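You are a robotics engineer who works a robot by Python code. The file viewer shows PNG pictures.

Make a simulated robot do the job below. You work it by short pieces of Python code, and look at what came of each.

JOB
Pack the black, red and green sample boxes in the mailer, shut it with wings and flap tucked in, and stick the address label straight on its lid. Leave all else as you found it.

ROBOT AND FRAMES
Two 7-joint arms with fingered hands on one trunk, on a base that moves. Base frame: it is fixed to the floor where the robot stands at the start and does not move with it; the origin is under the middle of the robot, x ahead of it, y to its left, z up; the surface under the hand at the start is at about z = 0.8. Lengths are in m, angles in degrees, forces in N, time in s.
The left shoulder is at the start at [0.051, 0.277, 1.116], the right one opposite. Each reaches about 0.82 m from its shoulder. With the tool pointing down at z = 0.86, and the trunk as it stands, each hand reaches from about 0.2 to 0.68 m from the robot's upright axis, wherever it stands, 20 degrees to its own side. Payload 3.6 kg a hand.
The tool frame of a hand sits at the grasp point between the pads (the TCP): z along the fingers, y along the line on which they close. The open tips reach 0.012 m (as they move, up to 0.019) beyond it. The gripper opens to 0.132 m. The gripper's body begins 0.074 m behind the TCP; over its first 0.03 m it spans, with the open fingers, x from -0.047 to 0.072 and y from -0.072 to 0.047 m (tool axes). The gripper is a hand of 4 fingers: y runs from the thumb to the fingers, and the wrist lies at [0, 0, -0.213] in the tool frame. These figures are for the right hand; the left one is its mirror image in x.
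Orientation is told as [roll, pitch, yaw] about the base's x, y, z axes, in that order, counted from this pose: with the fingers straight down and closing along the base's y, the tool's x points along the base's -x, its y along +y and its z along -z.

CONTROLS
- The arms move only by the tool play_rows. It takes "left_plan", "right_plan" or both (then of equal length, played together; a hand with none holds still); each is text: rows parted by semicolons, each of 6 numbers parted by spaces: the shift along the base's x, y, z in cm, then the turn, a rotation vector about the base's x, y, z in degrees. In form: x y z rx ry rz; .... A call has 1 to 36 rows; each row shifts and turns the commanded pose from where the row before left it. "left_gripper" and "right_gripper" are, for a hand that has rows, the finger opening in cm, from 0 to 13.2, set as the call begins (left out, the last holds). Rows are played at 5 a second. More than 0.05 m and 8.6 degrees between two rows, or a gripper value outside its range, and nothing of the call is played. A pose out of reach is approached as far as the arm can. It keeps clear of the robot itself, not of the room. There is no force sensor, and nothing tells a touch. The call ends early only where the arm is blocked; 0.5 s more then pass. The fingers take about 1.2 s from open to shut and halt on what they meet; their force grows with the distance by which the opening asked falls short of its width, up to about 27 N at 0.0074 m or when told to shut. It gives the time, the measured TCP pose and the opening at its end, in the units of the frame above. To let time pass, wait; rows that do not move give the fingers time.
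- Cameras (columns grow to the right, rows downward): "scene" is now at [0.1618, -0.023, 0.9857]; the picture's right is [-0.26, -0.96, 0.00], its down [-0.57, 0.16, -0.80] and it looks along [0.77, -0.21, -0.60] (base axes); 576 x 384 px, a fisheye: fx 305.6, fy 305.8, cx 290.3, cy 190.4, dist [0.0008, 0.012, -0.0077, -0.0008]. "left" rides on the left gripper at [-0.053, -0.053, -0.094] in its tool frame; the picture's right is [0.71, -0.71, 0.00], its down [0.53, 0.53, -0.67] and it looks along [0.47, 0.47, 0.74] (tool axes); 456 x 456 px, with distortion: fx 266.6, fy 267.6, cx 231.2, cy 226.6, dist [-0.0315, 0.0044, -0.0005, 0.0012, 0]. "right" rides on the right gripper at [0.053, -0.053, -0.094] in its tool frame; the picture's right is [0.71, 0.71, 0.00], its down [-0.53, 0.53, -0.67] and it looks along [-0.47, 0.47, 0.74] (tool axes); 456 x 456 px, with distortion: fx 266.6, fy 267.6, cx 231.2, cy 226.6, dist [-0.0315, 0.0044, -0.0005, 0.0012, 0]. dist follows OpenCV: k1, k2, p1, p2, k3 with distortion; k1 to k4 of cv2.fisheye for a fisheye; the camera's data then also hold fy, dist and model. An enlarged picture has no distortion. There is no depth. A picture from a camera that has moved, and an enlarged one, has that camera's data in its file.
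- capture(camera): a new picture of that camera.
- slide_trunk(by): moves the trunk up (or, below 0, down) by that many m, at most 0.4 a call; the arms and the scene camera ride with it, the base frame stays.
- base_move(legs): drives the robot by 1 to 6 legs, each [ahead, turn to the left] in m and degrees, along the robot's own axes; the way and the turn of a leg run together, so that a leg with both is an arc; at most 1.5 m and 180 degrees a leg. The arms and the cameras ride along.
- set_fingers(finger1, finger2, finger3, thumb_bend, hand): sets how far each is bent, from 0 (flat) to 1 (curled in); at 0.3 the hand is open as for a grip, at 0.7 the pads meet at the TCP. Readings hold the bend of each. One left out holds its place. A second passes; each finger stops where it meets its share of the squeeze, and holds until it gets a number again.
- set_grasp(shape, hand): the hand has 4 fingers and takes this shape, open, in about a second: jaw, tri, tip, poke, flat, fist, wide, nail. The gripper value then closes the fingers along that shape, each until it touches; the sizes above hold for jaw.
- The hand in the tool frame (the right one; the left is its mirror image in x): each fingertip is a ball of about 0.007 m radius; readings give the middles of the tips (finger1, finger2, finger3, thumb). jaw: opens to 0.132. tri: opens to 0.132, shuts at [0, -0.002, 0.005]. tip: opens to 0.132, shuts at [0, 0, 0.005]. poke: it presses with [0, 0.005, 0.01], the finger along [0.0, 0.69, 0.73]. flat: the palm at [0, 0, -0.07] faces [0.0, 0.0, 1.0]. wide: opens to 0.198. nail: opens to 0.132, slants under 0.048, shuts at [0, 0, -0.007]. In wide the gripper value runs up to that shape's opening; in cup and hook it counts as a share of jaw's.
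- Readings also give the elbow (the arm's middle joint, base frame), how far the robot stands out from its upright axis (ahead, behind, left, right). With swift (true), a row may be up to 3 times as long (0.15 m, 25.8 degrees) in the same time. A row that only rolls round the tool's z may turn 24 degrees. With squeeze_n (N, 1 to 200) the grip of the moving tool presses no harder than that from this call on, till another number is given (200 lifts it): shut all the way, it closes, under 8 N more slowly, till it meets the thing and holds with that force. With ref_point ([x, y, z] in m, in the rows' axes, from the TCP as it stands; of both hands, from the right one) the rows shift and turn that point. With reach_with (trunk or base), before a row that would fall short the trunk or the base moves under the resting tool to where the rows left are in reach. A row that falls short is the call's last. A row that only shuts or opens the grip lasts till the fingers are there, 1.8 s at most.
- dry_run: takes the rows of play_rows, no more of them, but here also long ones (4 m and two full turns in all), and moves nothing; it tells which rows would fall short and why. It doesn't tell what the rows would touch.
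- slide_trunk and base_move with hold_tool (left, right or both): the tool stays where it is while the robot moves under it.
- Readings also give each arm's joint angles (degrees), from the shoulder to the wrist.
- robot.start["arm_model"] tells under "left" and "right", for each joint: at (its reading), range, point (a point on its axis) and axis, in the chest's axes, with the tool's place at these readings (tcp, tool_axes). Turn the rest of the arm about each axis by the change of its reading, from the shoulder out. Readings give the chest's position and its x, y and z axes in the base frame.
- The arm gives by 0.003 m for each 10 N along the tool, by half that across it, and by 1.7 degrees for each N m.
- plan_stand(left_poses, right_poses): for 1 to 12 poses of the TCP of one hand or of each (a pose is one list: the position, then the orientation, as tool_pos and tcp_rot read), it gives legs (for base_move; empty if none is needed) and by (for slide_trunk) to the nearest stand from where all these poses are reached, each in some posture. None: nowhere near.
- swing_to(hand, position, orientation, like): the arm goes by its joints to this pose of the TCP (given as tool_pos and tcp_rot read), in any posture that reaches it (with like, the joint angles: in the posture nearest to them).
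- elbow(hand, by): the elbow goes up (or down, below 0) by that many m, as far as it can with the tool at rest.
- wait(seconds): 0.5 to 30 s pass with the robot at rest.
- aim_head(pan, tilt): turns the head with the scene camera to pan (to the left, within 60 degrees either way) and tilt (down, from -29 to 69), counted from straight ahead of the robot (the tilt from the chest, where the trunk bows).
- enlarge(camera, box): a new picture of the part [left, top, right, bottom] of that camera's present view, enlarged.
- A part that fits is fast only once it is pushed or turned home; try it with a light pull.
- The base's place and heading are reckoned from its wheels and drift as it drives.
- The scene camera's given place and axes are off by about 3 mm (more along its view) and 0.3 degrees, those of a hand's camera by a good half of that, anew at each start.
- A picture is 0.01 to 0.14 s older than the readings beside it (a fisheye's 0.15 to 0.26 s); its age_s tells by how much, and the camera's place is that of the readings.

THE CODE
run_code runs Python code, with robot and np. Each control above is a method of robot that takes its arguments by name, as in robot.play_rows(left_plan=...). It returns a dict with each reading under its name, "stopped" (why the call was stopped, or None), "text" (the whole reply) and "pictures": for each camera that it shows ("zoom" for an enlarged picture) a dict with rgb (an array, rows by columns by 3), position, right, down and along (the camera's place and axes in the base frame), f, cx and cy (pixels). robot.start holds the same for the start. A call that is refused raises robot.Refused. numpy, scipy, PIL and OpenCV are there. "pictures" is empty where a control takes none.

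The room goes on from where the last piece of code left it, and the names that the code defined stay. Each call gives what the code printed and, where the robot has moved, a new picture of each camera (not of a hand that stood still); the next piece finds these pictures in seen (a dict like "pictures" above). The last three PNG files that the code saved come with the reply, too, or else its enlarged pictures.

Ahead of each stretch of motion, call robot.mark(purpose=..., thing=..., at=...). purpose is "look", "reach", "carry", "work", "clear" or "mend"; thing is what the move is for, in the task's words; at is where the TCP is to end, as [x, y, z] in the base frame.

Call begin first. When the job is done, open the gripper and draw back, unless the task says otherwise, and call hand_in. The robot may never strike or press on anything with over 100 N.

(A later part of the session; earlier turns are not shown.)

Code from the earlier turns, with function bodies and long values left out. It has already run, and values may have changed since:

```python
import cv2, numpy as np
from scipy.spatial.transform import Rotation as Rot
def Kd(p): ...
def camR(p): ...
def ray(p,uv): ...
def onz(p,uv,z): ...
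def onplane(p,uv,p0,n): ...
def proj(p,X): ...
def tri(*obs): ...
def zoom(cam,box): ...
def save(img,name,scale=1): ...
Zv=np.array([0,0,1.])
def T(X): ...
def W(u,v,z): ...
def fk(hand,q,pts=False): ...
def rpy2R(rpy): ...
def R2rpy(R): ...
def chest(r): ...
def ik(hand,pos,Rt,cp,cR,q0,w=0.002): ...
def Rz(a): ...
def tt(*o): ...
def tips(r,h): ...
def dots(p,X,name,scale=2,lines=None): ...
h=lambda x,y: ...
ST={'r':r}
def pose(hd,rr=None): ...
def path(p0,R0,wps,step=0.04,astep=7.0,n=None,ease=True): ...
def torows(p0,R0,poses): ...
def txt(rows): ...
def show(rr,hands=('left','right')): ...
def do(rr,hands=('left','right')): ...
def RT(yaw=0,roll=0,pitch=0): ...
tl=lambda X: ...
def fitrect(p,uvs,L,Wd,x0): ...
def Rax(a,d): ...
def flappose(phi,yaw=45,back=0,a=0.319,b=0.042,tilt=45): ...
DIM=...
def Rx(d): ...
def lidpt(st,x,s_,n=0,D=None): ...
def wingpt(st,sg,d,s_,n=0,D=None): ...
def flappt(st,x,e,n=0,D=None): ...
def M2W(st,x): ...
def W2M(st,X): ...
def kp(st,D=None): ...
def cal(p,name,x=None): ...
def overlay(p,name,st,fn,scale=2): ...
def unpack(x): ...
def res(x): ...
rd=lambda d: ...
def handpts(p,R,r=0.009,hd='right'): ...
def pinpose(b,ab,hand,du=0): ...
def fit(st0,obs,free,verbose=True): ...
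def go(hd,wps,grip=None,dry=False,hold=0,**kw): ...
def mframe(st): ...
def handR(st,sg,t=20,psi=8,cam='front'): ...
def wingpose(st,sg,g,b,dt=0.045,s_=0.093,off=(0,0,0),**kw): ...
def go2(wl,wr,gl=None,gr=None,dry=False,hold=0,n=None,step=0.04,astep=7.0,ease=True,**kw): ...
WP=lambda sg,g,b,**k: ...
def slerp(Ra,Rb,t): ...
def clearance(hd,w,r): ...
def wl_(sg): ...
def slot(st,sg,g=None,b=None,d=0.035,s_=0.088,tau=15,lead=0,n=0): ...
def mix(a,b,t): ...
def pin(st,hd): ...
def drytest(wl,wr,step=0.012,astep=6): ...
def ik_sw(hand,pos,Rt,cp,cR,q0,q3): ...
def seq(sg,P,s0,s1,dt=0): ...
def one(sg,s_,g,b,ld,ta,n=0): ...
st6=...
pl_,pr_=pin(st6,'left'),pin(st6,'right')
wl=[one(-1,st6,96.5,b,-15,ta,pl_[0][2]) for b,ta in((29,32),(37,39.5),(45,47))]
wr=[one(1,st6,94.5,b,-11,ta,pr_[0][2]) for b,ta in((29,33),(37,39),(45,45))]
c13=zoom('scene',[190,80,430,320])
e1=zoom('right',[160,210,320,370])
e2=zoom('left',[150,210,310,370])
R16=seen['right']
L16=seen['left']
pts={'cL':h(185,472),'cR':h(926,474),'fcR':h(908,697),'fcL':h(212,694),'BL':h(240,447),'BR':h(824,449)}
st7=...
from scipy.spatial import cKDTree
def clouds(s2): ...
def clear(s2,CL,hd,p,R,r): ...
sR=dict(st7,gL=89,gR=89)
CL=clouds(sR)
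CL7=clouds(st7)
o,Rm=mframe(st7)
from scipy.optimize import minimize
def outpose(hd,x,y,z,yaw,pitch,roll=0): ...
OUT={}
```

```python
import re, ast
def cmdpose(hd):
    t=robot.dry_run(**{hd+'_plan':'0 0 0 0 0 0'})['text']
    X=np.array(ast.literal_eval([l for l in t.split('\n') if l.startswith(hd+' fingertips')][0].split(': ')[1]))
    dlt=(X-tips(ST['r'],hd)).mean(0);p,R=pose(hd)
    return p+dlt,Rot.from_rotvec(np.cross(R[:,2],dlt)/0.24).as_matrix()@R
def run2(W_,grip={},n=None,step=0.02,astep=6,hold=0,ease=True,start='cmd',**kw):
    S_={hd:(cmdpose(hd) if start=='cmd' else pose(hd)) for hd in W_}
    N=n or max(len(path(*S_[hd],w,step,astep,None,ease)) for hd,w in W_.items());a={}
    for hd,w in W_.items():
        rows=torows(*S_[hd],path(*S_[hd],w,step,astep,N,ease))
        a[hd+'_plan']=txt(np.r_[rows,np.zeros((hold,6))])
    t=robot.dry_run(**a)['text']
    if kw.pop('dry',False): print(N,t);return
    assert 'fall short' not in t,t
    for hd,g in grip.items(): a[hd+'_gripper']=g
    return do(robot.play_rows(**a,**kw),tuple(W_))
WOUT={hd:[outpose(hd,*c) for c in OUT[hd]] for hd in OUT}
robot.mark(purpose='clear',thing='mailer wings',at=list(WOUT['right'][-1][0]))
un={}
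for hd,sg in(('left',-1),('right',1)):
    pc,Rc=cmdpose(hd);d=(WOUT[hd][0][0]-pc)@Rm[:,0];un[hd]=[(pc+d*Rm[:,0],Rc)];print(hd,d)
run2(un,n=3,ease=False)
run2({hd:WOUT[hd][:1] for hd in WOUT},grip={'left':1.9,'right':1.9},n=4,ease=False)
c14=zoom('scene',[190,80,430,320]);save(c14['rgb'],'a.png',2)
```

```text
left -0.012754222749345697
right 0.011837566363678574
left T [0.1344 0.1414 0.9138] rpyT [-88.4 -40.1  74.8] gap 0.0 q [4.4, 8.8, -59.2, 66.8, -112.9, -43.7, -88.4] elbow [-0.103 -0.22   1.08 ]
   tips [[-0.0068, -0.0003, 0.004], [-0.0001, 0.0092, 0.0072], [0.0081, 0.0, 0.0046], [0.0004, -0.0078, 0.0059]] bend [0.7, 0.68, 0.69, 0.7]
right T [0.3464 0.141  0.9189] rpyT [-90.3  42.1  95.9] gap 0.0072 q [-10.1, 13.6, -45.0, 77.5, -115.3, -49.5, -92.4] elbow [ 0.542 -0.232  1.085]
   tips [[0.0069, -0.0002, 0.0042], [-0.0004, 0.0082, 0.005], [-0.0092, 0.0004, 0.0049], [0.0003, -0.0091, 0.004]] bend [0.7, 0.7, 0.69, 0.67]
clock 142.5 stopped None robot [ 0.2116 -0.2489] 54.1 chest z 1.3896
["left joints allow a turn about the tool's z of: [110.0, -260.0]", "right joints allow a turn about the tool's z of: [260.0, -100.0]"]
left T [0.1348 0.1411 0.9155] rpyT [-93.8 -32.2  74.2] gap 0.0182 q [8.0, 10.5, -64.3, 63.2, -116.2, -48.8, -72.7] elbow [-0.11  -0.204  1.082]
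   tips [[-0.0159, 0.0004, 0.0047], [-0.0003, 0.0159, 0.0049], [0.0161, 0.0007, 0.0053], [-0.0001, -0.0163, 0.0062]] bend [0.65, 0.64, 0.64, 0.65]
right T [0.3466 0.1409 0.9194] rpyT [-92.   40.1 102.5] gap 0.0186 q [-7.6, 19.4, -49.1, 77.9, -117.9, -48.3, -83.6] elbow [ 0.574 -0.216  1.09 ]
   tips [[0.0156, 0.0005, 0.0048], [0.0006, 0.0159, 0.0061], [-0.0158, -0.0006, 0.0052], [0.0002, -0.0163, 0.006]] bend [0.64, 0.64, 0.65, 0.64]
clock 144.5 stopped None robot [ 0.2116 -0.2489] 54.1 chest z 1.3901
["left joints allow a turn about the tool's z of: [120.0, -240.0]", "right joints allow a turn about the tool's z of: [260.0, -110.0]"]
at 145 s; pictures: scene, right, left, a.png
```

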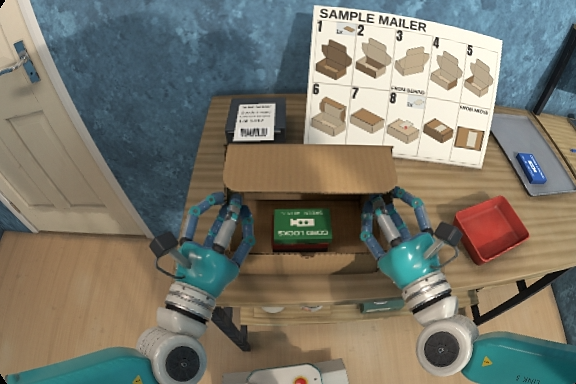

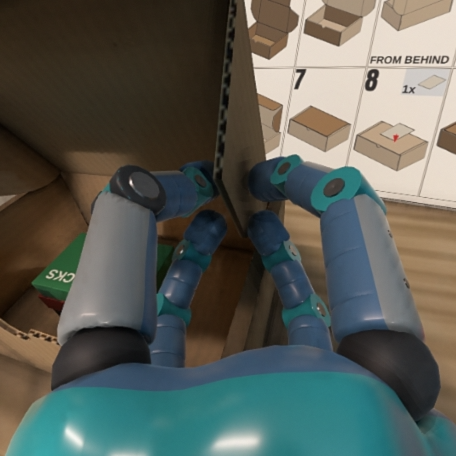

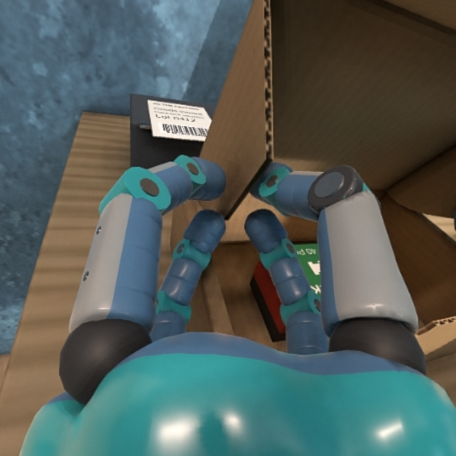

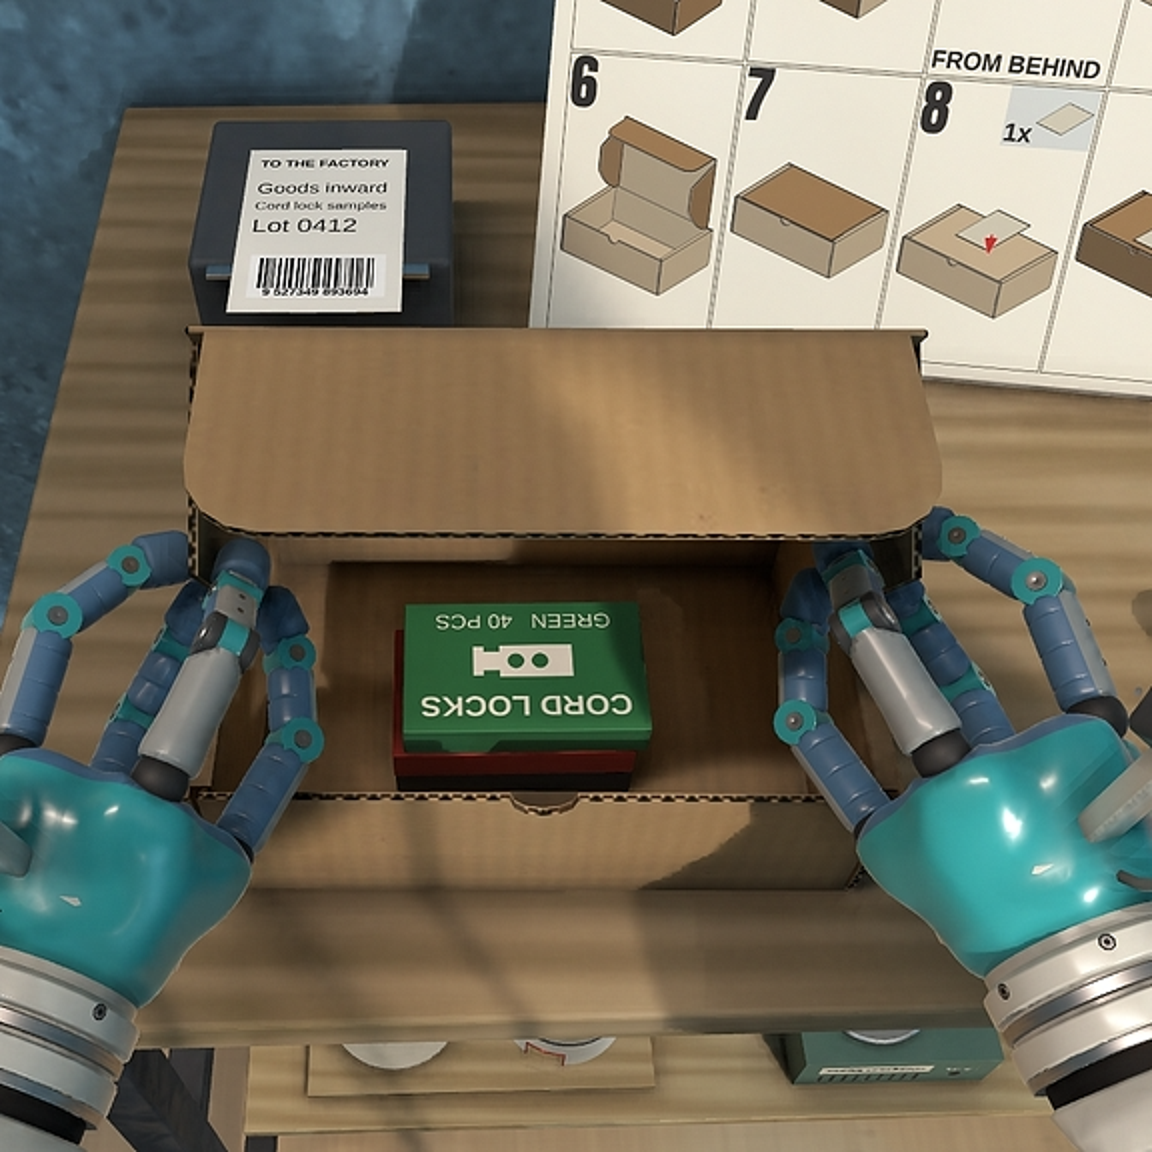

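```python
R17=seen['right'];L17=seen['left']
pts={'cL':h(186,329),'cR':h(927,332),'fcR':h(931,507),'fcL':h(193,506),'FbR':h(852,890),'w1L':h(193,578),'w1R':h(915,578)}
st8=fit(dict(st7,b=28,gL=89,gR=89),[(c14,'scene',pts)],['u','v','b','f','gL','gR'])
st8=fit(st8,[(c14,'scene',pts),(R17,'right',{'w1R':(220,181),'w2R':(245,236)}),(L17,'left',{'w1L':(269,157),'w2L':(226,219)})],['u','v','b','f','gL','gR'])
print(pin(st8,'left'),pin(st8,'right'))
e1=zoom('right',[190,130,330,270]);e2=zoom('left',[160,130,300,270]);save(np.hstack([e2['rgb'],e1['rgb']]),'b.png',1.5)
overlay(R17,'right',st8,'a.png')
CL8=clouds(st8)
for hd in('left','right'): print(hd,clear(st8,CL8,hd,*pose(hd),0.016),(cmdpose(hd)[0]-pose(hd)[0])@Rm)
```

```text
{'u': 0.2424, 'v': 0.2317, 'yaw': -2.4092, 'b': 27.1547, 'f': 64.0408, 'gL': 89.022, 'gR': 87.5083, 'dz': 0.0021} [-0.8  1.  -0.1 -0.   0.6 -0.1  0.4  0.2 -0.1  0.1  0.  -0.5 -0.  -0.6]
{'u': 0.2424, 'v': 0.2315, 'yaw': -2.4092, 'b': 27.2116, 'f': 63.5675, 'gL': 91.1466, 'gR': 84.9497, 'dz': 0.0021} [-0.9  1.3 -0.1  0.3  0.8 -0.   0.3  0.3 -0.1  0.4  2.4 -0.2  3.1 -0.5 -0.3 -0.9 -1.  -1.5 -0.5  0.7 -0.8 -0.5]
(array([ 0.0645,  0.0736, -0.0003]), 'tau', np.float64(24.0), 'lead', np.float64(-16.4)) (array([ 0.0551,  0.0729, -0.0022]), 'tau', np.float64(25.1), 'lead', np.float64(-11.6))
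left {'flap': np.float64(45.9), 'lid': np.float64(53.0), 'rim': np.float64(1.3), 'wing': np.float64(2.4)} [-0.0011  0.0009  0.0008]
right {'flap': np.float64(43.4), 'lid': np.float64(43.7), 'rim': np.float64(2.5), 'wing': np.float64(1.3)} [-0.0003 -0.0001  0.0003]
at 145 s; pictures: scene, b.png, a.png
```

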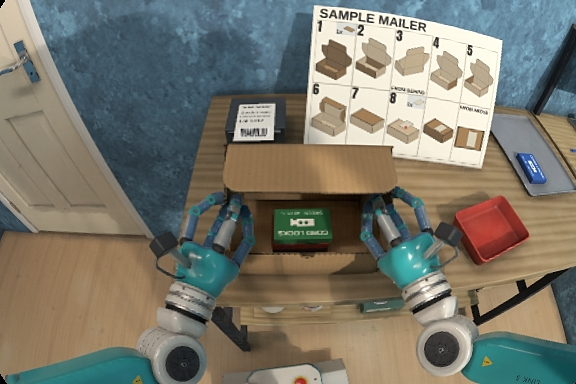

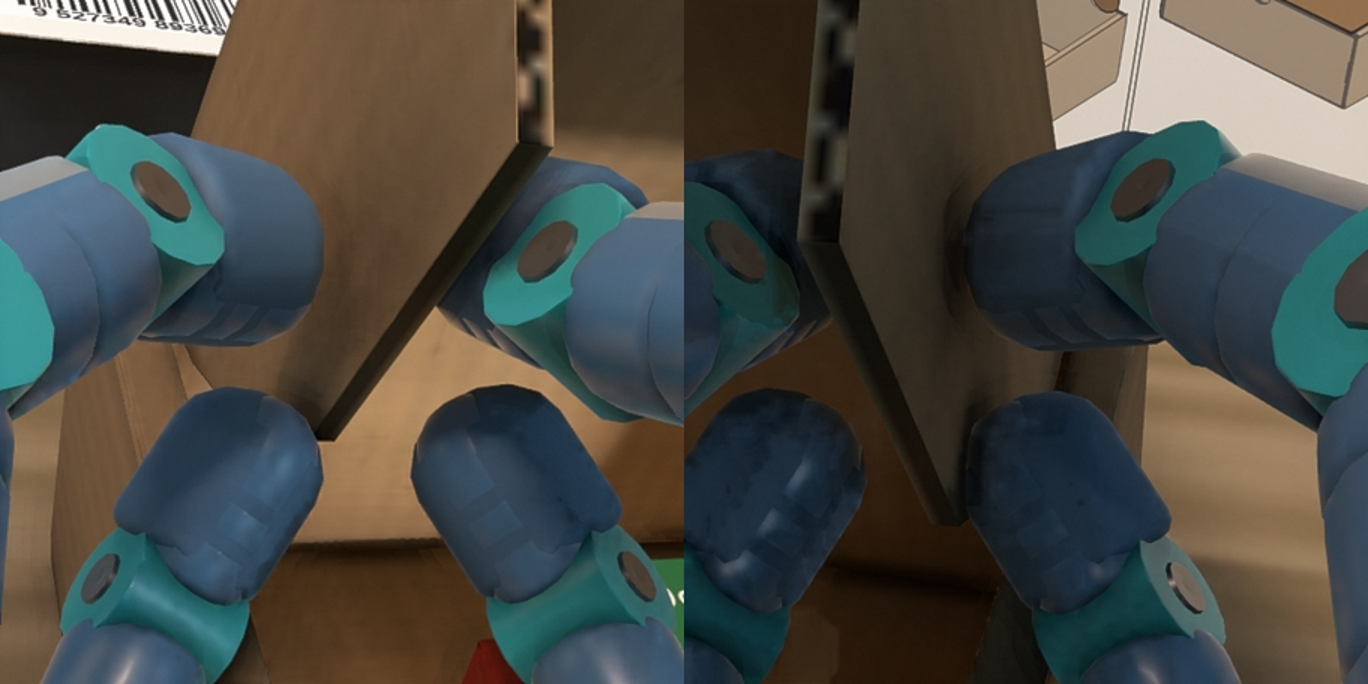

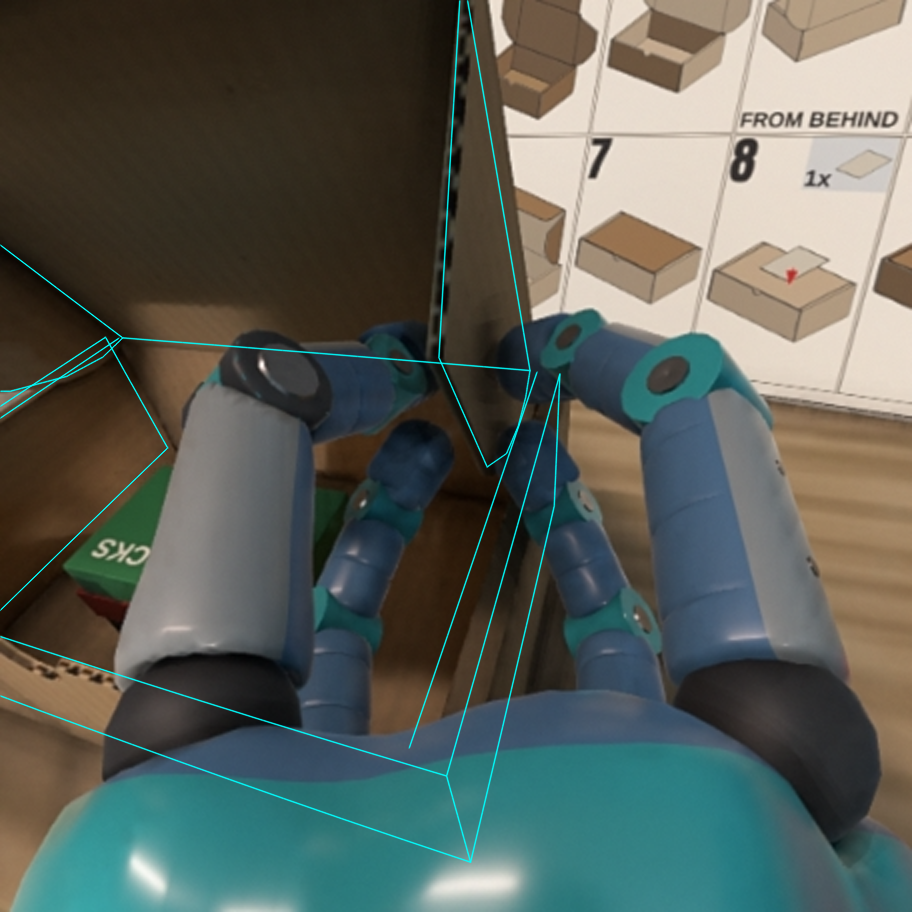

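```python
st=dict(st8,gL=89,gR=89);o,Rm=mframe(st);Xm,Ym=Rm[:,0],Rm[:,1]
RHO=0.0095;LAB=0.060
def Rcam(z,c,sg):
    z=np.array(z,float);z/=np.linalg.norm(z);c=np.array(c,float);c=c-z*(c@z);c/=np.linalg.norm(c)
    e=np.cross(z,c);x=(sg*c+e)/2**.5;return np.array([x,np.cross(z,x),z]).T
def Rtuck(tilt,cam):
    t=np.radians(tilt);z=Rm@[0,np.sin(t),-np.cos(t)]
    return Rcam(z,{'back':Ym,'left':-Xm,'front':-Ym,'right':Xm}[cam],-1),Rm@[0,np.cos(t),np.sin(t)]
def tuckB(s_,b,f,tilt,e=0.043,cam='back',up=0,x=0):
    s2=dict(s_,b=b,f=f);B=M2W(s2,flappt(s2,x,e,RHO));R,w=Rtuck(tilt,cam)
    return B+w*LAB/2-R[:,2]*0.005+up*Zv,R
def tuckA(s_,b,tilt,a=0.033,cam='back',x=0):
    s2=dict(s_,b=b);A=M2W(s2,lidpt(s2,x,DIM['Ll']-a,RHO));R,w=Rtuck(tilt,cam)
    return A-w*LAB/2-R[:,2]*0.005,R
def AB(s_,b,p,R):
    s2=dict(s_,b=b);t=np.arctan2((R[:,2]@Ym),-R[:,2][2]);w=Rm@[0,np.cos(t),np.sin(t)];c=p+R[:,2]*0.005
    A=W2M(s2,c+w*LAB/2);B=W2M(s2,c-w*LAB/2);L=Rx(b).T@(A-[0,0,DIM['Hh']])
    return 'A a=%.3f gap=%.4f'%(DIM['Ll']-L[2],L[1]-RHO),'B y=%.4f z=%.4f'%(B[1],B[2]-DIM['H'])
for b,f,t in[(27,64,20),(50,80,28),(55,100,36),(56,113,38),(62,113,42),(67,110,44)]: print(b,f,t,AB(st,b,*tuckB(st,b,f,t)))
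def backstop(y,z=0.868,x=0.0):
    zt=Rm@np.array([-np.sin(np.radians(40)),0.2,-np.cos(np.radians(40))]);R=Rcam(zt,Rm@[1,0,1],1)
    return M2W(st,[x,y,z])-R[:,2]*0.005,R
for b in(45,55):
    s2=dict(st,b=b);CLb=clouds(s2)
    for y in(0.016,0.02,0.024,0.028): print(b,y,{k:float(v) for k,v in clear(s2,CLb,'right',*backstop(y),0.007).items()})
def outp(hd,x,y,z,yaw=0,pitch=0):
    sg=1 if hd=='right' else -1;p,R=pose(hd)
    return p+Rm@np.array([sg*x,y,z])/1000,Rz(sg*yaw)@Rax(Xm,-pitch)@R
for cam in('back','left','front','right'):
    e=tuckB(st,27,64,20,cam=cam,up=0.004);w1=outp('left',0,-18,10,3,5);w2=outp('left',0,-55,50,3,20)
    w3=(M2W(st,[-0.07,-0.175,1.035]),slerp(w2[1],e[1],0.55));w4=(M2W(st,[-0.015,-0.11,1.055]),slerp(w2[1],e[1],0.92))
    WL=[w1,w2,w3,w4,e]
    full=path(*pose('left'),WL,0.04,8)+[tuckB(st,*k,cam=cam) for k in[(40,70,24),(50,80,28),(56,113,38),(67,110,44)]]+[tuckA(st,80,20,cam=cam),tuckA(st,91,10,cam=cam)]
    print(cam,len(full),robot.dry_run(left_plan=txt(torows(*pose('left'),full)))['text'][:200])
    if cam=='back': print([min(clear(st,CL8,'left',p,R,0.03).values()) for p,R in path(*pose('left'),WL,0.04,8)])
```

```text
27 64 20 ('A a=-0.020 gap=0.0156', 'B y=-0.1074 z=0.1353')
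50 80 28 ('A a=0.006 gap=0.0054', 'B y=-0.1475 z=0.0710')
55 100 36 ('A a=0.018 gap=0.0032', 'B y=-0.1428 z=0.0467')
56 113 38 ('A a=0.027 gap=0.0043', 'B y=-0.1349 z=0.0392')
62 113 42 ('A a=0.029 gap=0.0036', 'B y=-0.1382 z=0.0249')
67 110 44 ('A a=0.029 gap=0.0021', 'B y=-0.1421 z=0.0133')
45 0.016 {'flap': 45.1, 'lid': -8.1, 'rim': -4.8, 'wing': 19.0}
45 0.02 {'flap': 49.0, 'lid': -7.7, 'rim': -5.5, 'wing': 21.3}
45 0.024 {'flap': 53.0, 'lid': -8.1, 'rim': -6.6, 'wing': 23.7}
45 0.028 {'flap': 56.9, 'lid': -8.5, 'rim': -5.3, 'wing': 26.0}
55 0.016 {'flap': 64.8, 'lid': -6.9, 'rim': -4.8, 'wing': 26.4}
55 0.02 {'flap': 68.7, 'lid': -8.4, 'rim': -5.5, 'wing': 28.4}
55 0.024 {'flap': 72.6, 'lid': -7.1, 'rim': -6.6, 'wing': 30.4}
55 0.028 {'flap': 76.5, 'lid': -8.4, 'rim': -5.3, 'wing': 32.4}
back 18 every row is in reach
left fingertips at the last pose, as now bent (base frame): [[0.611, -0.23, 0.885], [0.596, -0.246, 0.881], [0.612, -0.262, 0.881], [0.628, -0.245, 0.884]]
[np.float64(6.9), np.float64(21.2), np.float64(15.5), np.float64(10.1), np.float64(21.9), np.float64(30.2), np.float64(39.7), np.float64(43.1), np.float64(33.3), np.float64(33.2), np.float64(21.5), np.float64(11.4)]
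left 23 every row is in reach
left fingertips at the last pose, as now bent (base frame): [[0.596, -0.246, 0.881], [0.612, -0.262, 0.881], [0.628, -0.246, 0.885], [0.612, -0.23, 0.884]]
front 33 left hand would fall short: row 19, 20, 21, 22, 23, 24, 25, 26, 27, 28, 29, 30, 32 (row 19: the arm would meet the robot's body; short by 0.004 m and 3.0 degrees; another posture of the arm reaches th
right 24 left hand would fall short: row 16, 17, 18, 19, 20, 21, 22, 23, 24 (row 16: the arm would meet the robot's body; short by 0.011 m and 4.0 degrees; another posture of the arm reaches the last pose; wit
at 145 s; pictures: scene
```

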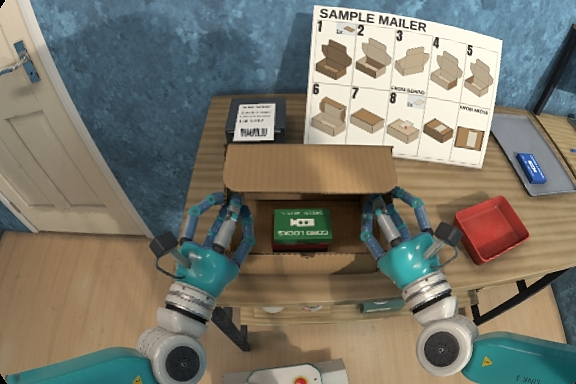

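```python
cam='back'
e=tuckB(st,27,64,20,cam=cam,up=0.002);w1=outp('left',0,-18,10,3,5);w2=outp('left',0,-55,48,3,20)
w3=(M2W(st,[-0.07,-0.172,1.04]),slerp(w2[1],e[1],0.55));w4=(M2W(st,[-0.015,-0.105,1.055]),slerp(w2[1],e[1],0.92))
print([float(min(clear(st,CL8,'left',p,R,0.0424).values())) for p,R in path(*w2,[w3,w4,e],0.035,8)])
robot.mark(purpose='reach',thing='mailer flap',at=list(e[0]))
run2({'left':[w1,w2],'right':[cmdpose('right')]},grip={'right':0},n=4,ease=False,squeeze_n=20)
run2({'left':[w3,w4,e]},grip={'left':7.1},step=0.035,astep=7.5)
c15=zoom('scene',[190,80,430,320]);save(c15['rgb'],'a.png',2)
```

```text
[11.0, 27.7, 37.2, 45.8, 48.6, 31.1, 29.5, 16.8, 6.6]
left T [0.1329 0.0867 0.9642] rpyT [-71.8 -25.1  60. ] gap 0.0182 q [-10.5, 17.3, -51.4, 103.2, -60.8, -23.4, -138.1] elbow [-0.137 -0.309  1.087]
   tips [[-0.0159, 0.0004, 0.0047], [-0.0006, 0.017, 0.0046], [0.0161, 0.0007, 0.0053], [-0.0001, -0.0163, 0.0062]] bend [0.64, 0.64, 0.64, 0.65]
right T [0.3458 0.141  0.9188] rpyT [-92.3  40.2 102.4] gap 0.0056 q [-7.6, 19.4, -49.0, 78.0, -117.8, -48.3, -83.9] elbow [ 0.574 -0.216  1.09 ]
   tips [[0.0086, 0.0006, 0.0038], [0.0007, 0.0126, 0.0045], [-0.0051, 0.0006, 0.0038], [-0.0008, -0.0076, 0.0049]] bend [0.7, 0.68, 0.71, 0.69]
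clock 145.9 stopped None robot [ 0.2116 -0.2489] 54.1 chest z 1.3892
["left joints allow a turn about the tool's z of: [110.0, -240.0]", "right joints allow a turn about the tool's z of: [260.0, -110.0]"]
left T [0.2392 0.148  1.0319] rpyT [-14.4 -14.4  44.4] gap 0.0711 q [48.7, -0.7, -62.8, 87.5, 24.3, -96.8, -154.4] elbow [-0.033 -0.013  1.189]
   tips [[-0.0421, -0.0002, 0.0056], [0.001, 0.0414, 0.0057], [0.0421, 0.0003, 0.0054], [0.0002, -0.0426, 0.0054]] bend [0.49, 0.48, 0.48, 0.48]
clock 148.5 stopped None robot [ 0.2116 -0.2489] 54.1 chest z 1.3902
["left joints allow a turn about the tool's z of: [50.0, -40.0]"]
at 148 s; pictures: scene, right, left, a.png
```

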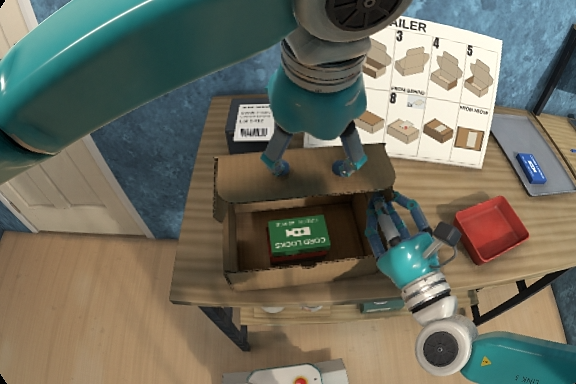

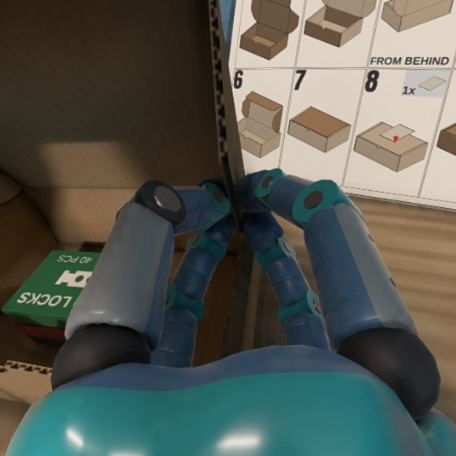

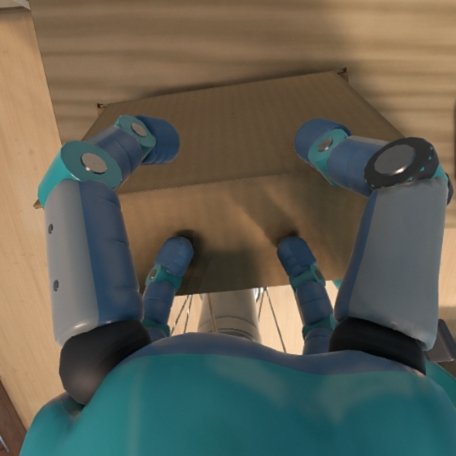

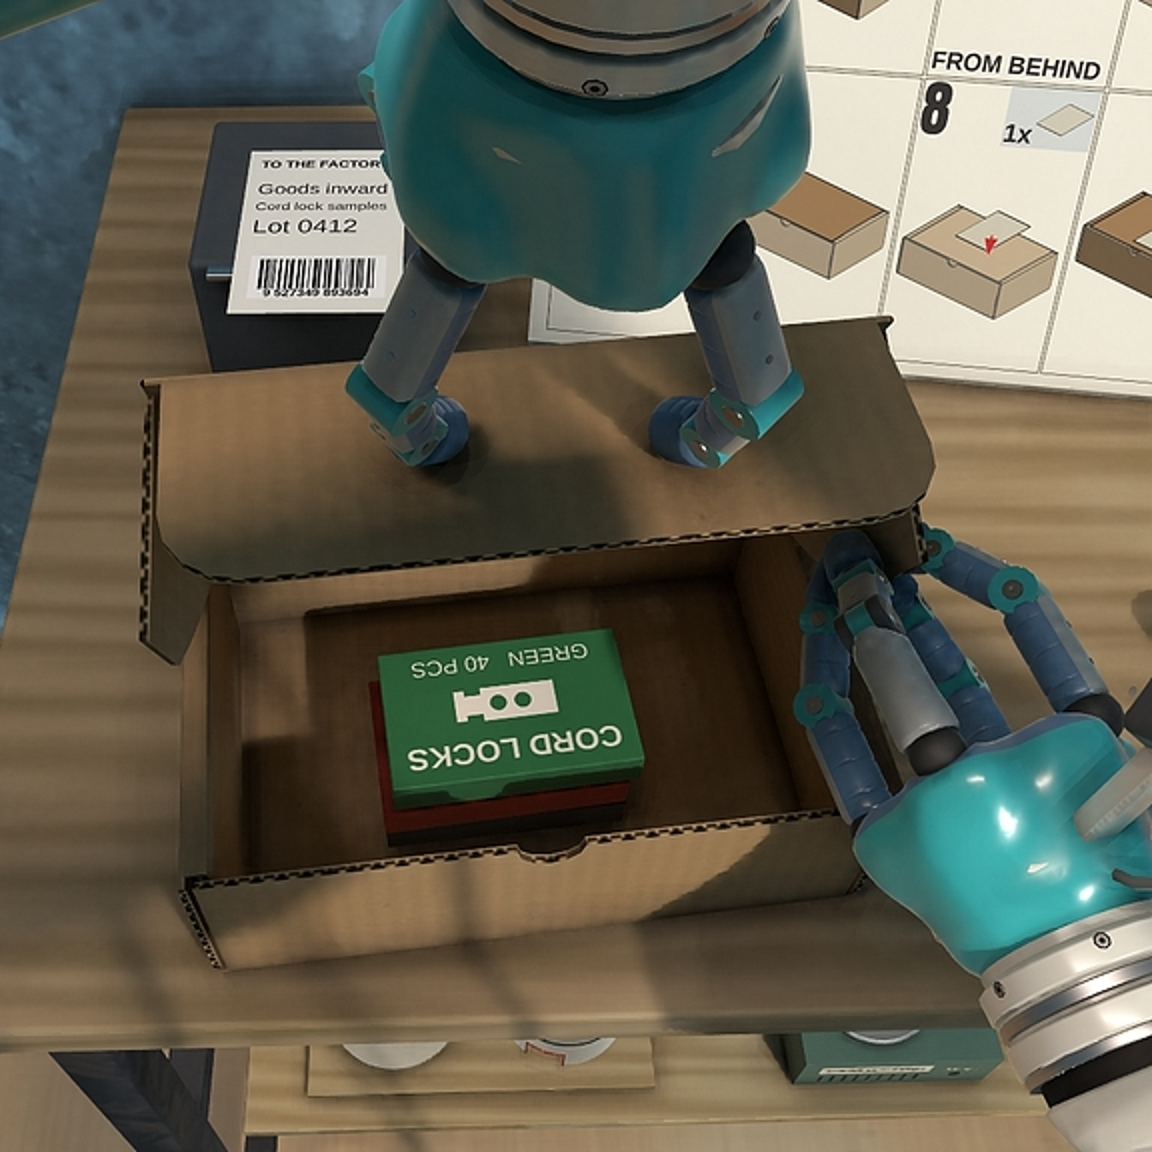

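```python
R18=seen['right'];L18=seen['left']
pts={'cL':h(140,382),'cR':h(891,318),'fcR':h(924,495),'fcL':h(171,555),'FbL':h(217,969),'FL':h(178,892),'FiL':h(207,875),'w1L':h(141,640),'w2L':h(175,665),'w1R':h(921,565)}
st9=fit(dict(st,yaw=5,u=0.23,v=0.22),[(c15,'scene',pts),(L18,'left',{'BL':(97,105),'BR':(346,69),'cL':(34,206)})],['u','v','yaw','b','f','gL','gR'])
print(pin(st9,'right'))
e3=zoom('scene',[200,150,280,230]);save(e3['rgb'],'b.png',1.5)
overlay(e3,'scene',st9,'a.png',1.5)
```

```text
{'u': 0.2258, 'v': 0.2161, 'yaw': 4.4697, 'b': 24.6172, 'f': 64.3748, 'gL': 82.4084, 'gR': 83.1248, 'dz': 0.0021} [-0.1  0.9  0.5  0.8  1.3 -1.   1.3  2.1  0.3  0.5 -0.5 -0.1 -0.3  1.3  0.4  0.3 -0.4 -0.5 -0.1 -0.5 -5.1 -0.9  0.7  0.2 -2.5 -1.1]
(array([0.058 , 0.0687, 0.0022]), 'tau', np.float64(22.5), 'lead', np.float64(-3.1))
at 148 s; pictures: b.png, a.png
```

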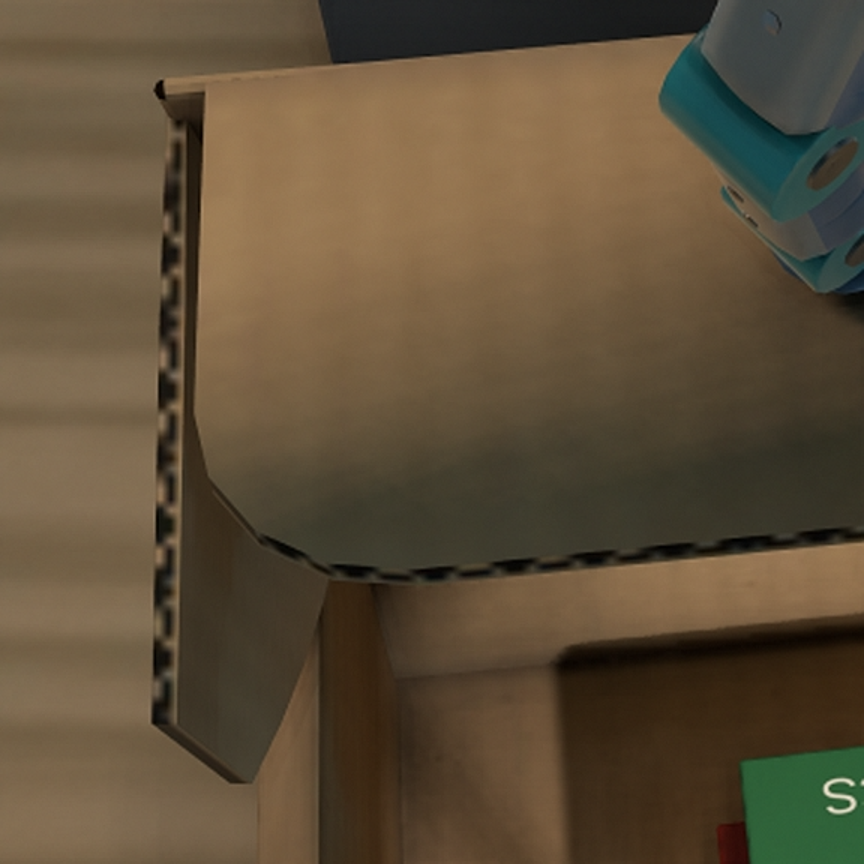

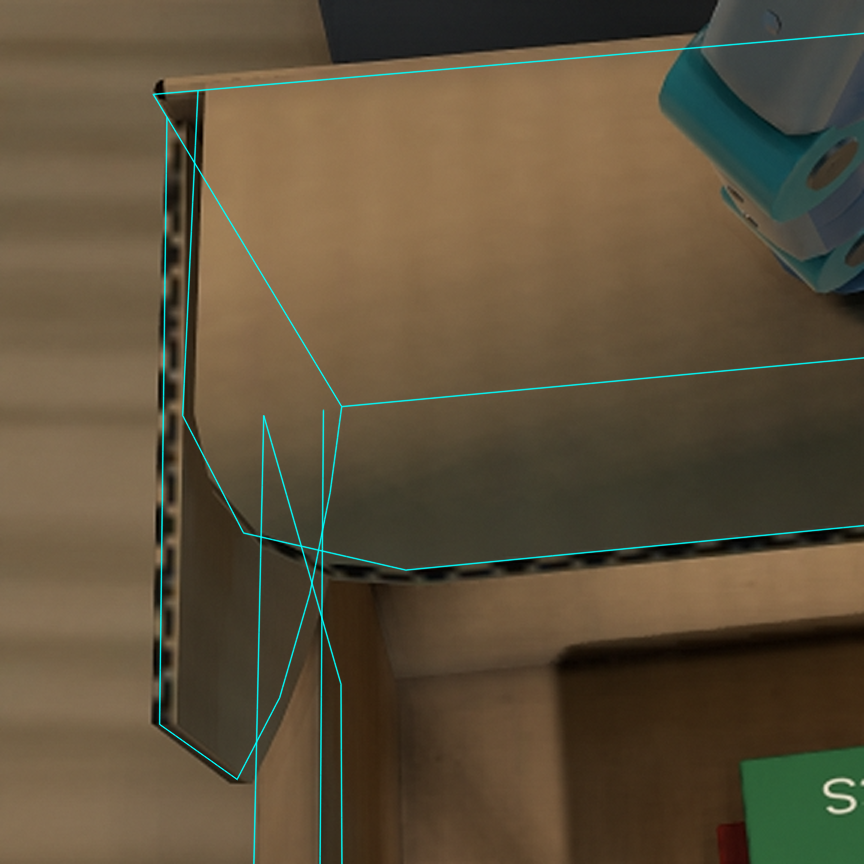

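```python
st=dict(st9,gL=84,gR=84);o,Rm=mframe(st);Xm,Ym=Rm[:,0],Rm[:,1];CL9=clouds(st)
run2({'left':[tuckB(st,24.6,64.4,20,up=0.003),tuckB(st,24.6,64.4,20,up=-0.001)]},step=0.008,astep=4,ease=False)
def backstop(s_,y=0.011,z=0.866,x=0.01,tilt=15):
    Rm_=mframe(s_)[1];t=np.radians(tilt);R=Rcam(Rm_@[0,np.sin(t),-np.cos(t)],Rm_[:,0],1);w=Rm_@[0,np.cos(t),np.sin(t)]
    return M2W(s_,[x,y,z])+w*0.032-R[:,2]*0.005,R
for y in(0.009,0.012,0.015): print(y,{k:float(v) for k,v in clear(dict(st,b=48),clouds(dict(st,b=48)),'right',*backstop(st,y),0.045).items()})
print('now',{k:float(v) for k,v in clear(st,CL9,'right',*pose('right'),0.016).items()})
wA=[outp('right',0,-2,5,0,3),outp('right',4,-22,14,3,8),outp('right',35,-40,35,8,18)]
print([float(min(clear(st,CL9,'right',p,R,0.016).values())) for p,R in path(*pose('right'),wA,0.012,8)])
sB=dict(st,u=0.229,v=0.228,yaw=2)
eB=backstop(sB,0.012)
wB=[(M2W(st,[0.20,-0.07,0.99]),slerp(wA[-1][1],eB[1],0.45)),(M2W(st,[0.15,0.04,0.985]),slerp(wA[-1][1],eB[1],0.9)),(eB[0]+0.03*Xm+0.06*Zv+0.012*Ym,eB[1]),eB]
full=path(*pose('right'),wA+wB,0.04,8)
print(len(full),robot.dry_run(right_plan=txt(torows(*pose('right'),full)))['text'][:260])
for b,f in((27,66),(48,80)):
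    s2=dict(st,b=b,f=f);CLb=clouds(s2);print(b,[float(min(clear(s2,CLb,'right',p,R,0.045).values())) for p,R in path(*wA[-1],wB,0.04,8)])
print([T(x).round(3) for x in handpts(*eB,0.045)[[3,7,11,15,16,17]]])
```

```text
left T [0.2334 0.1411 1.0313] rpyT [-14.5 -13.6  51. ] gap 0.0711 q [49.3, 0.1, -64.1, 89.1, 25.6, -99.0, -146.1] elbow [-0.039 -0.011  1.192]
   tips [[-0.0421, -0.0002, 0.0056], [0.001, 0.0414, 0.0057], [0.0421, 0.0003, 0.0054], [0.0002, -0.0426, 0.0054]] bend [0.49, 0.48, 0.48, 0.48]
clock 149.6 stopped None robot [ 0.2116 -0.2489] 54.1 chest z 1.3894
["left joints allow a turn about the tool's z of: [60.0, -50.0]"]
0.009 {'flap': 74.9, 'lid': -3.8, 'rim': -4.6, 'wing': 49.5}
0.012 {'flap': 77.8, 'lid': -1.3, 'rim': -1.8, 'wing': 50.1}
0.015 {'flap': 80.6, 'lid': 1.2, 'rim': 0.6, 'wing': 50.8}
now {'flap': 49.5, 'lid': 47.9, 'rim': 1.4, 'wing': 0.5}
[0.4, 0.5, -1.2, 0.3, 6.1, 14.9, 22.6, 26.6]
22 right hand would fall short: row 22 (row 22: the arm would meet the other arm; short by 0.008 m and 0.0 degrees; another posture of the arm reaches the last pose; with reach_with the robot looks for a place from which the rows are in reach)
right fingertips at
27 [24.5, 17.2, 20.7, 27.7, 33.0, 35.4, 37.5, 35.5, 31.1, 38.0, 40.3, 27.8, 32.9, 47.3, 54.8, 50.0, 33.5, 16.3, 6.6]
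48 [14.8, 18.7, 25.0, 29.6, 33.6, 40.0, 46.8, 54.4, 66.2, 60.5, 55.8, 58.8, 65.7, 72.1, 71.3, 60.0, 36.8, 16.3, 6.6]
[array([0.27 , 0.241, 0.869]), array([0.207, 0.239, 0.869]), array([0.205, 0.301, 0.886]), array([0.268, 0.303, 0.886]), array([0.313, 0.248, 0.972]), array([0.332, 0.242, 0.997])]
at 150 s; pictures: scene, left
```

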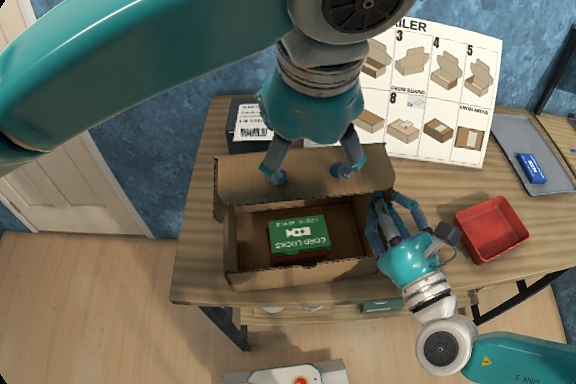

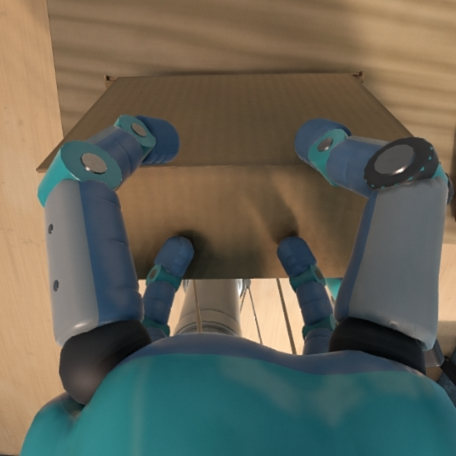

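```python
for tl_,xx in((12,0.02),(8,0.02),(4,0.02)):
    eB=backstop(sB,0.0135-0.0002*(15-tl_),x=xx,tilt=tl_)
    wB=[(M2W(st,[0.20,-0.07,0.99]),slerp(wA[-1][1],eB[1],0.45)),(M2W(st,[0.16,0.04,0.975]),slerp(wA[-1][1],eB[1],0.9)),(eB[0]+0.035*Xm+0.05*Zv+0.01*Ym,eB[1]),eB]
    PR=path(*pose('right'),wA,0.03,8)+path(*wA[-1],wB,0.045,8,n=16)
    nA=len(PR)-16
    PLf=[pose('left')]*nA+path(*pose('left'),[tuckB(st,36,69,25),tuckB(st,48,78,31)],n=16)
    ex=[tuckB(sB,*k) for k in[(54,100,37),(56,113,40),(67,110,44)]]+[tuckA(sB,74,33)]
    PR+=[eB]*len(ex);PLf+=ex
    t=robot.dry_run(right_plan=txt(torows(*pose('right'),PR)),left_plan=txt(torows(*pose('left'),PLf)))['text']
    print(tl_,len(PR),[l[:250] for l in t.split('\n') if 'fingertips' not in l])
```

```text
12 25 ['every row is in reach']
8 25 ['every row is in reach']
4 25 ['every row is in reach']
at 150 s; pictures: scene
```

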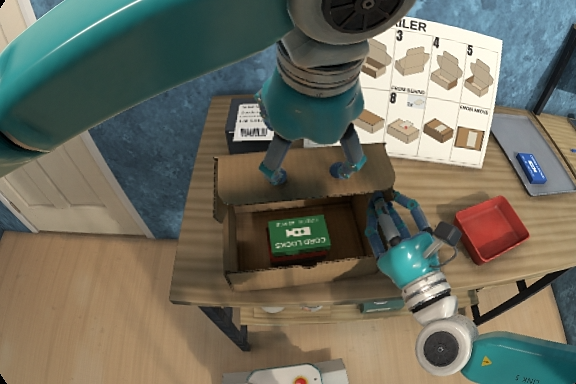

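```python
wA=[outp('right',0,0,5,0,3),outp('right',3,-20,18,3,9),outp('right',35,-38,40,8,18)]
print([float(min(clear(st,CL9,'right',p,R,0.016).values())) for p,R in path(*pose('right'),wA,0.012,8)])
robot.mark(purpose='work',thing='mailer lid',at=list(tuckB(st,48,78,31)[0]))
run2({'right':wA,'left':[tuckB(st,25.5,65.5,20),tuckB(st,30,68,22)]},grip={'right':1.9},n=7,ease=False)
c16=zoom('scene',[190,90,430,330]);save(c16['rgb'],'a.png',2)
```

```text
[0.2, 0.6, -0.9, -4.0, 4.4, 14.8, 23.3, 27.4]
right T [0.3835 0.1067 0.9586] rpyT [-69.7  35.4 124.1] gap 0.02 q [-24.9, 26.0, -32.0, 109.7, -74.0, -13.9, -130.4] elbow [ 0.619 -0.302  1.121]
   tips [[0.0152, -0.0004, 0.0061], [-0.0007, 0.0163, 0.0041], [-0.0165, 0.0001, 0.0049], [0.0002, -0.0158, 0.0052]] bend [0.64, 0.64, 0.65, 0.64]
left T [0.2338 0.1279 1.0211] rpyT [-15.6 -14.8  51.2] gap 0.0711 q [47.5, 0.5, -66.9, 91.1, 23.0, -98.6, -143.8] elbow [-0.04  -0.017  1.182]
   tips [[-0.0421, -0.0002, 0.0056], [0.001, 0.0414, 0.0057], [0.0421, 0.0003, 0.0054], [0.0002, -0.0426, 0.0054]] bend [0.49, 0.48, 0.48, 0.48]
clock 151.5 stopped None robot [ 0.2116 -0.2489] 54.1 chest z 1.3893
["left joints allow a turn about the tool's z of: [60.0, -50.0]", "right joints allow a turn about the tool's z of: [360.0, -60.0]"]
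at 151 s; pictures: scene, right, left, a.png
```

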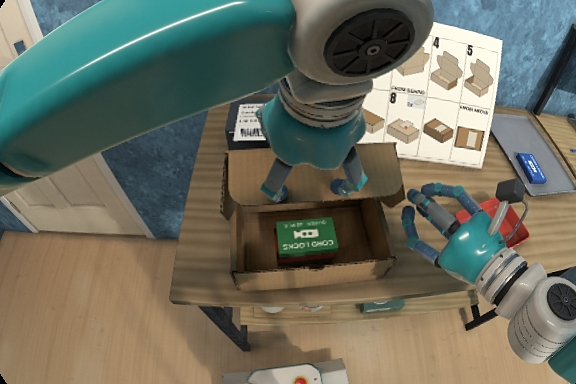

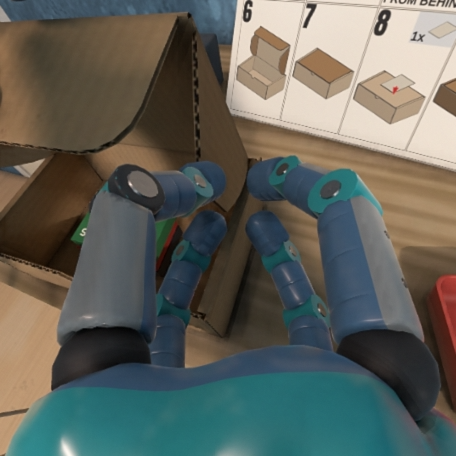

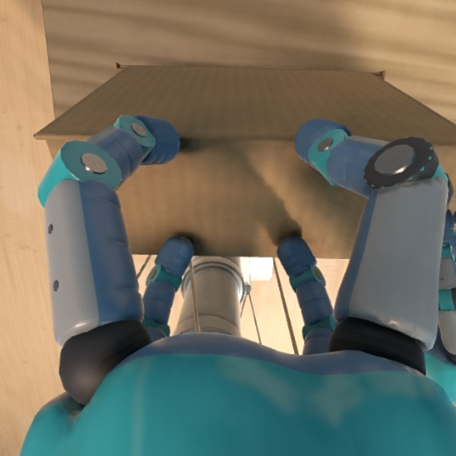

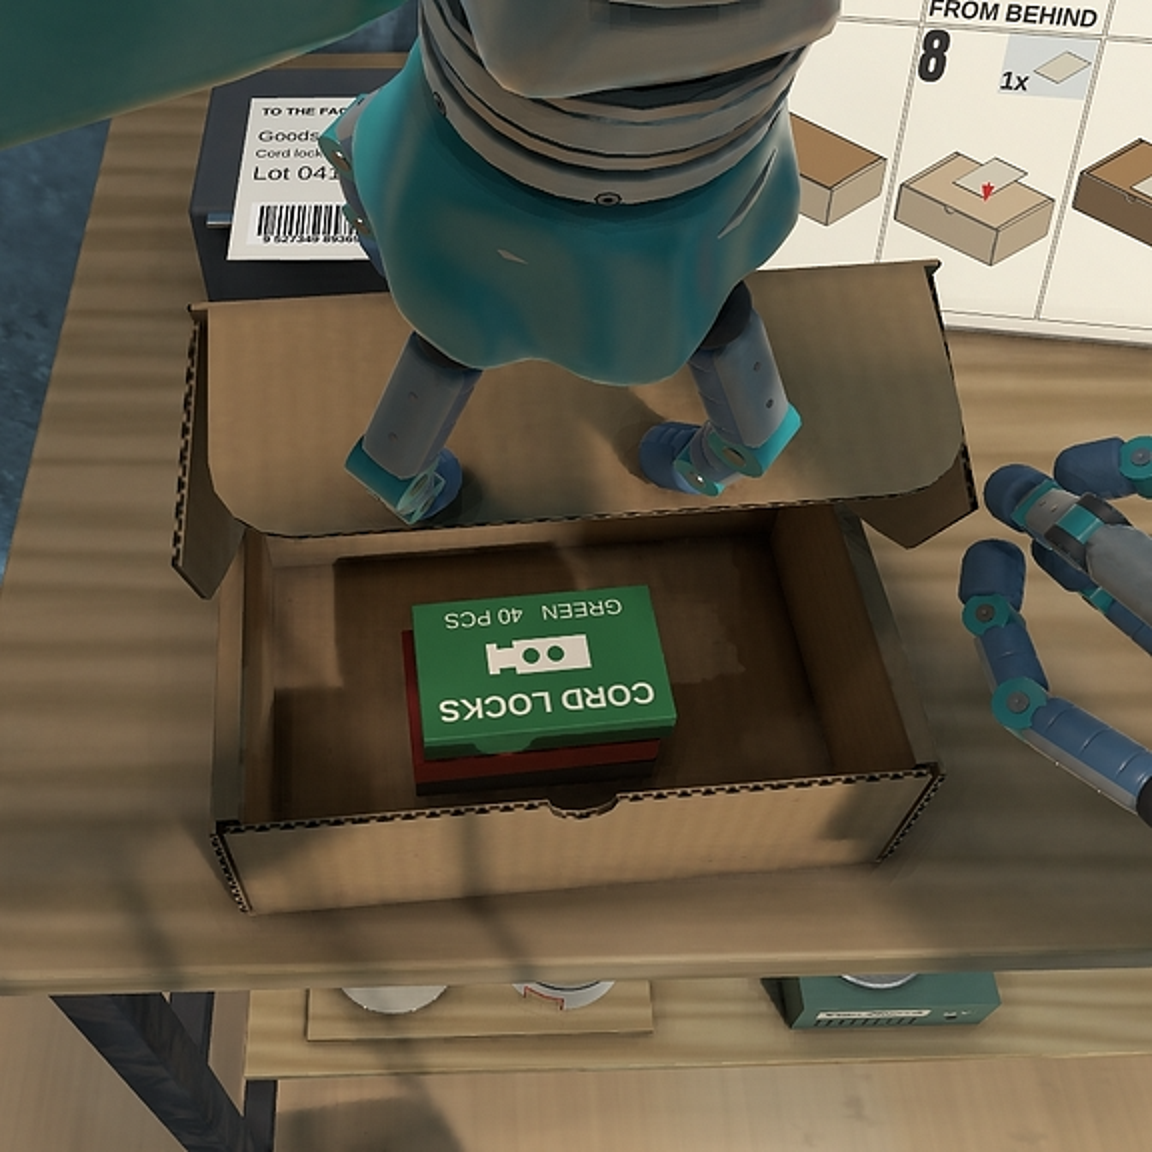

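```python
R19=seen['right'];L19=seen['left']
pts={'cL':h(188,306),'cR':h(939,262),'fcR':h(950,466),'fcL':h(224,510),'FbL':h(247,912),'FL':h(210,835),'FiL':h(244,818),'FR':h(946,773),'FbR':h(881,863),'FiR':h(912,763),'w1L':h(175,566),'w2L':h(207,598),'w1R':h(975,508),'w2R':h(908,548)}
st10=fit(dict(st,u=0.24,gR=75),[(c16,'scene',pts),(L19,'left',{'BL':(116,65),'BR':(384,73),'cL':(34,136)}),(R19,'right',{'cR':(190,15)})],['u','v','yaw','b','f','gL','gR'])
e4=zoom('scene',[360,170,420,230]);e5=zoom('scene',[210,180,270,240]);save(np.hstack([e5['rgb'],e4['rgb']]),'b.png',1.2)
e6=zoom('right',[180,110,300,230]);save(e6['rgb'],'a.png',2)
print((cmdpose('left')[0]-pose('left')[0])@Rm)
```

```text
{'u': 0.2415, 'v': 0.2126, 'yaw': 2.4703, 'b': 22.015, 'f': 81.3688, 'gL': 81.1181, 'gR': 81.9838, 'dz': 0.0021} [ 0.   0.4  1.  -0.1  1.5 -0.3  1.8  1.2 -0.1  0.5 -0.2 -0.1 -1.5  1.6  1.5  0.5  2.1 -1.4  2.6  1.7  0.3 -0.5 -0.3 -0.5 -0.9  0.2  0.7 -0.6 -5.2 -2.5 -0.6
 -0.6 -2.8 -1.5 -1.2  3.2]
[-0.001  -0.0003  0.0006]
at 151 s; pictures: scene, b.png, a.png
```

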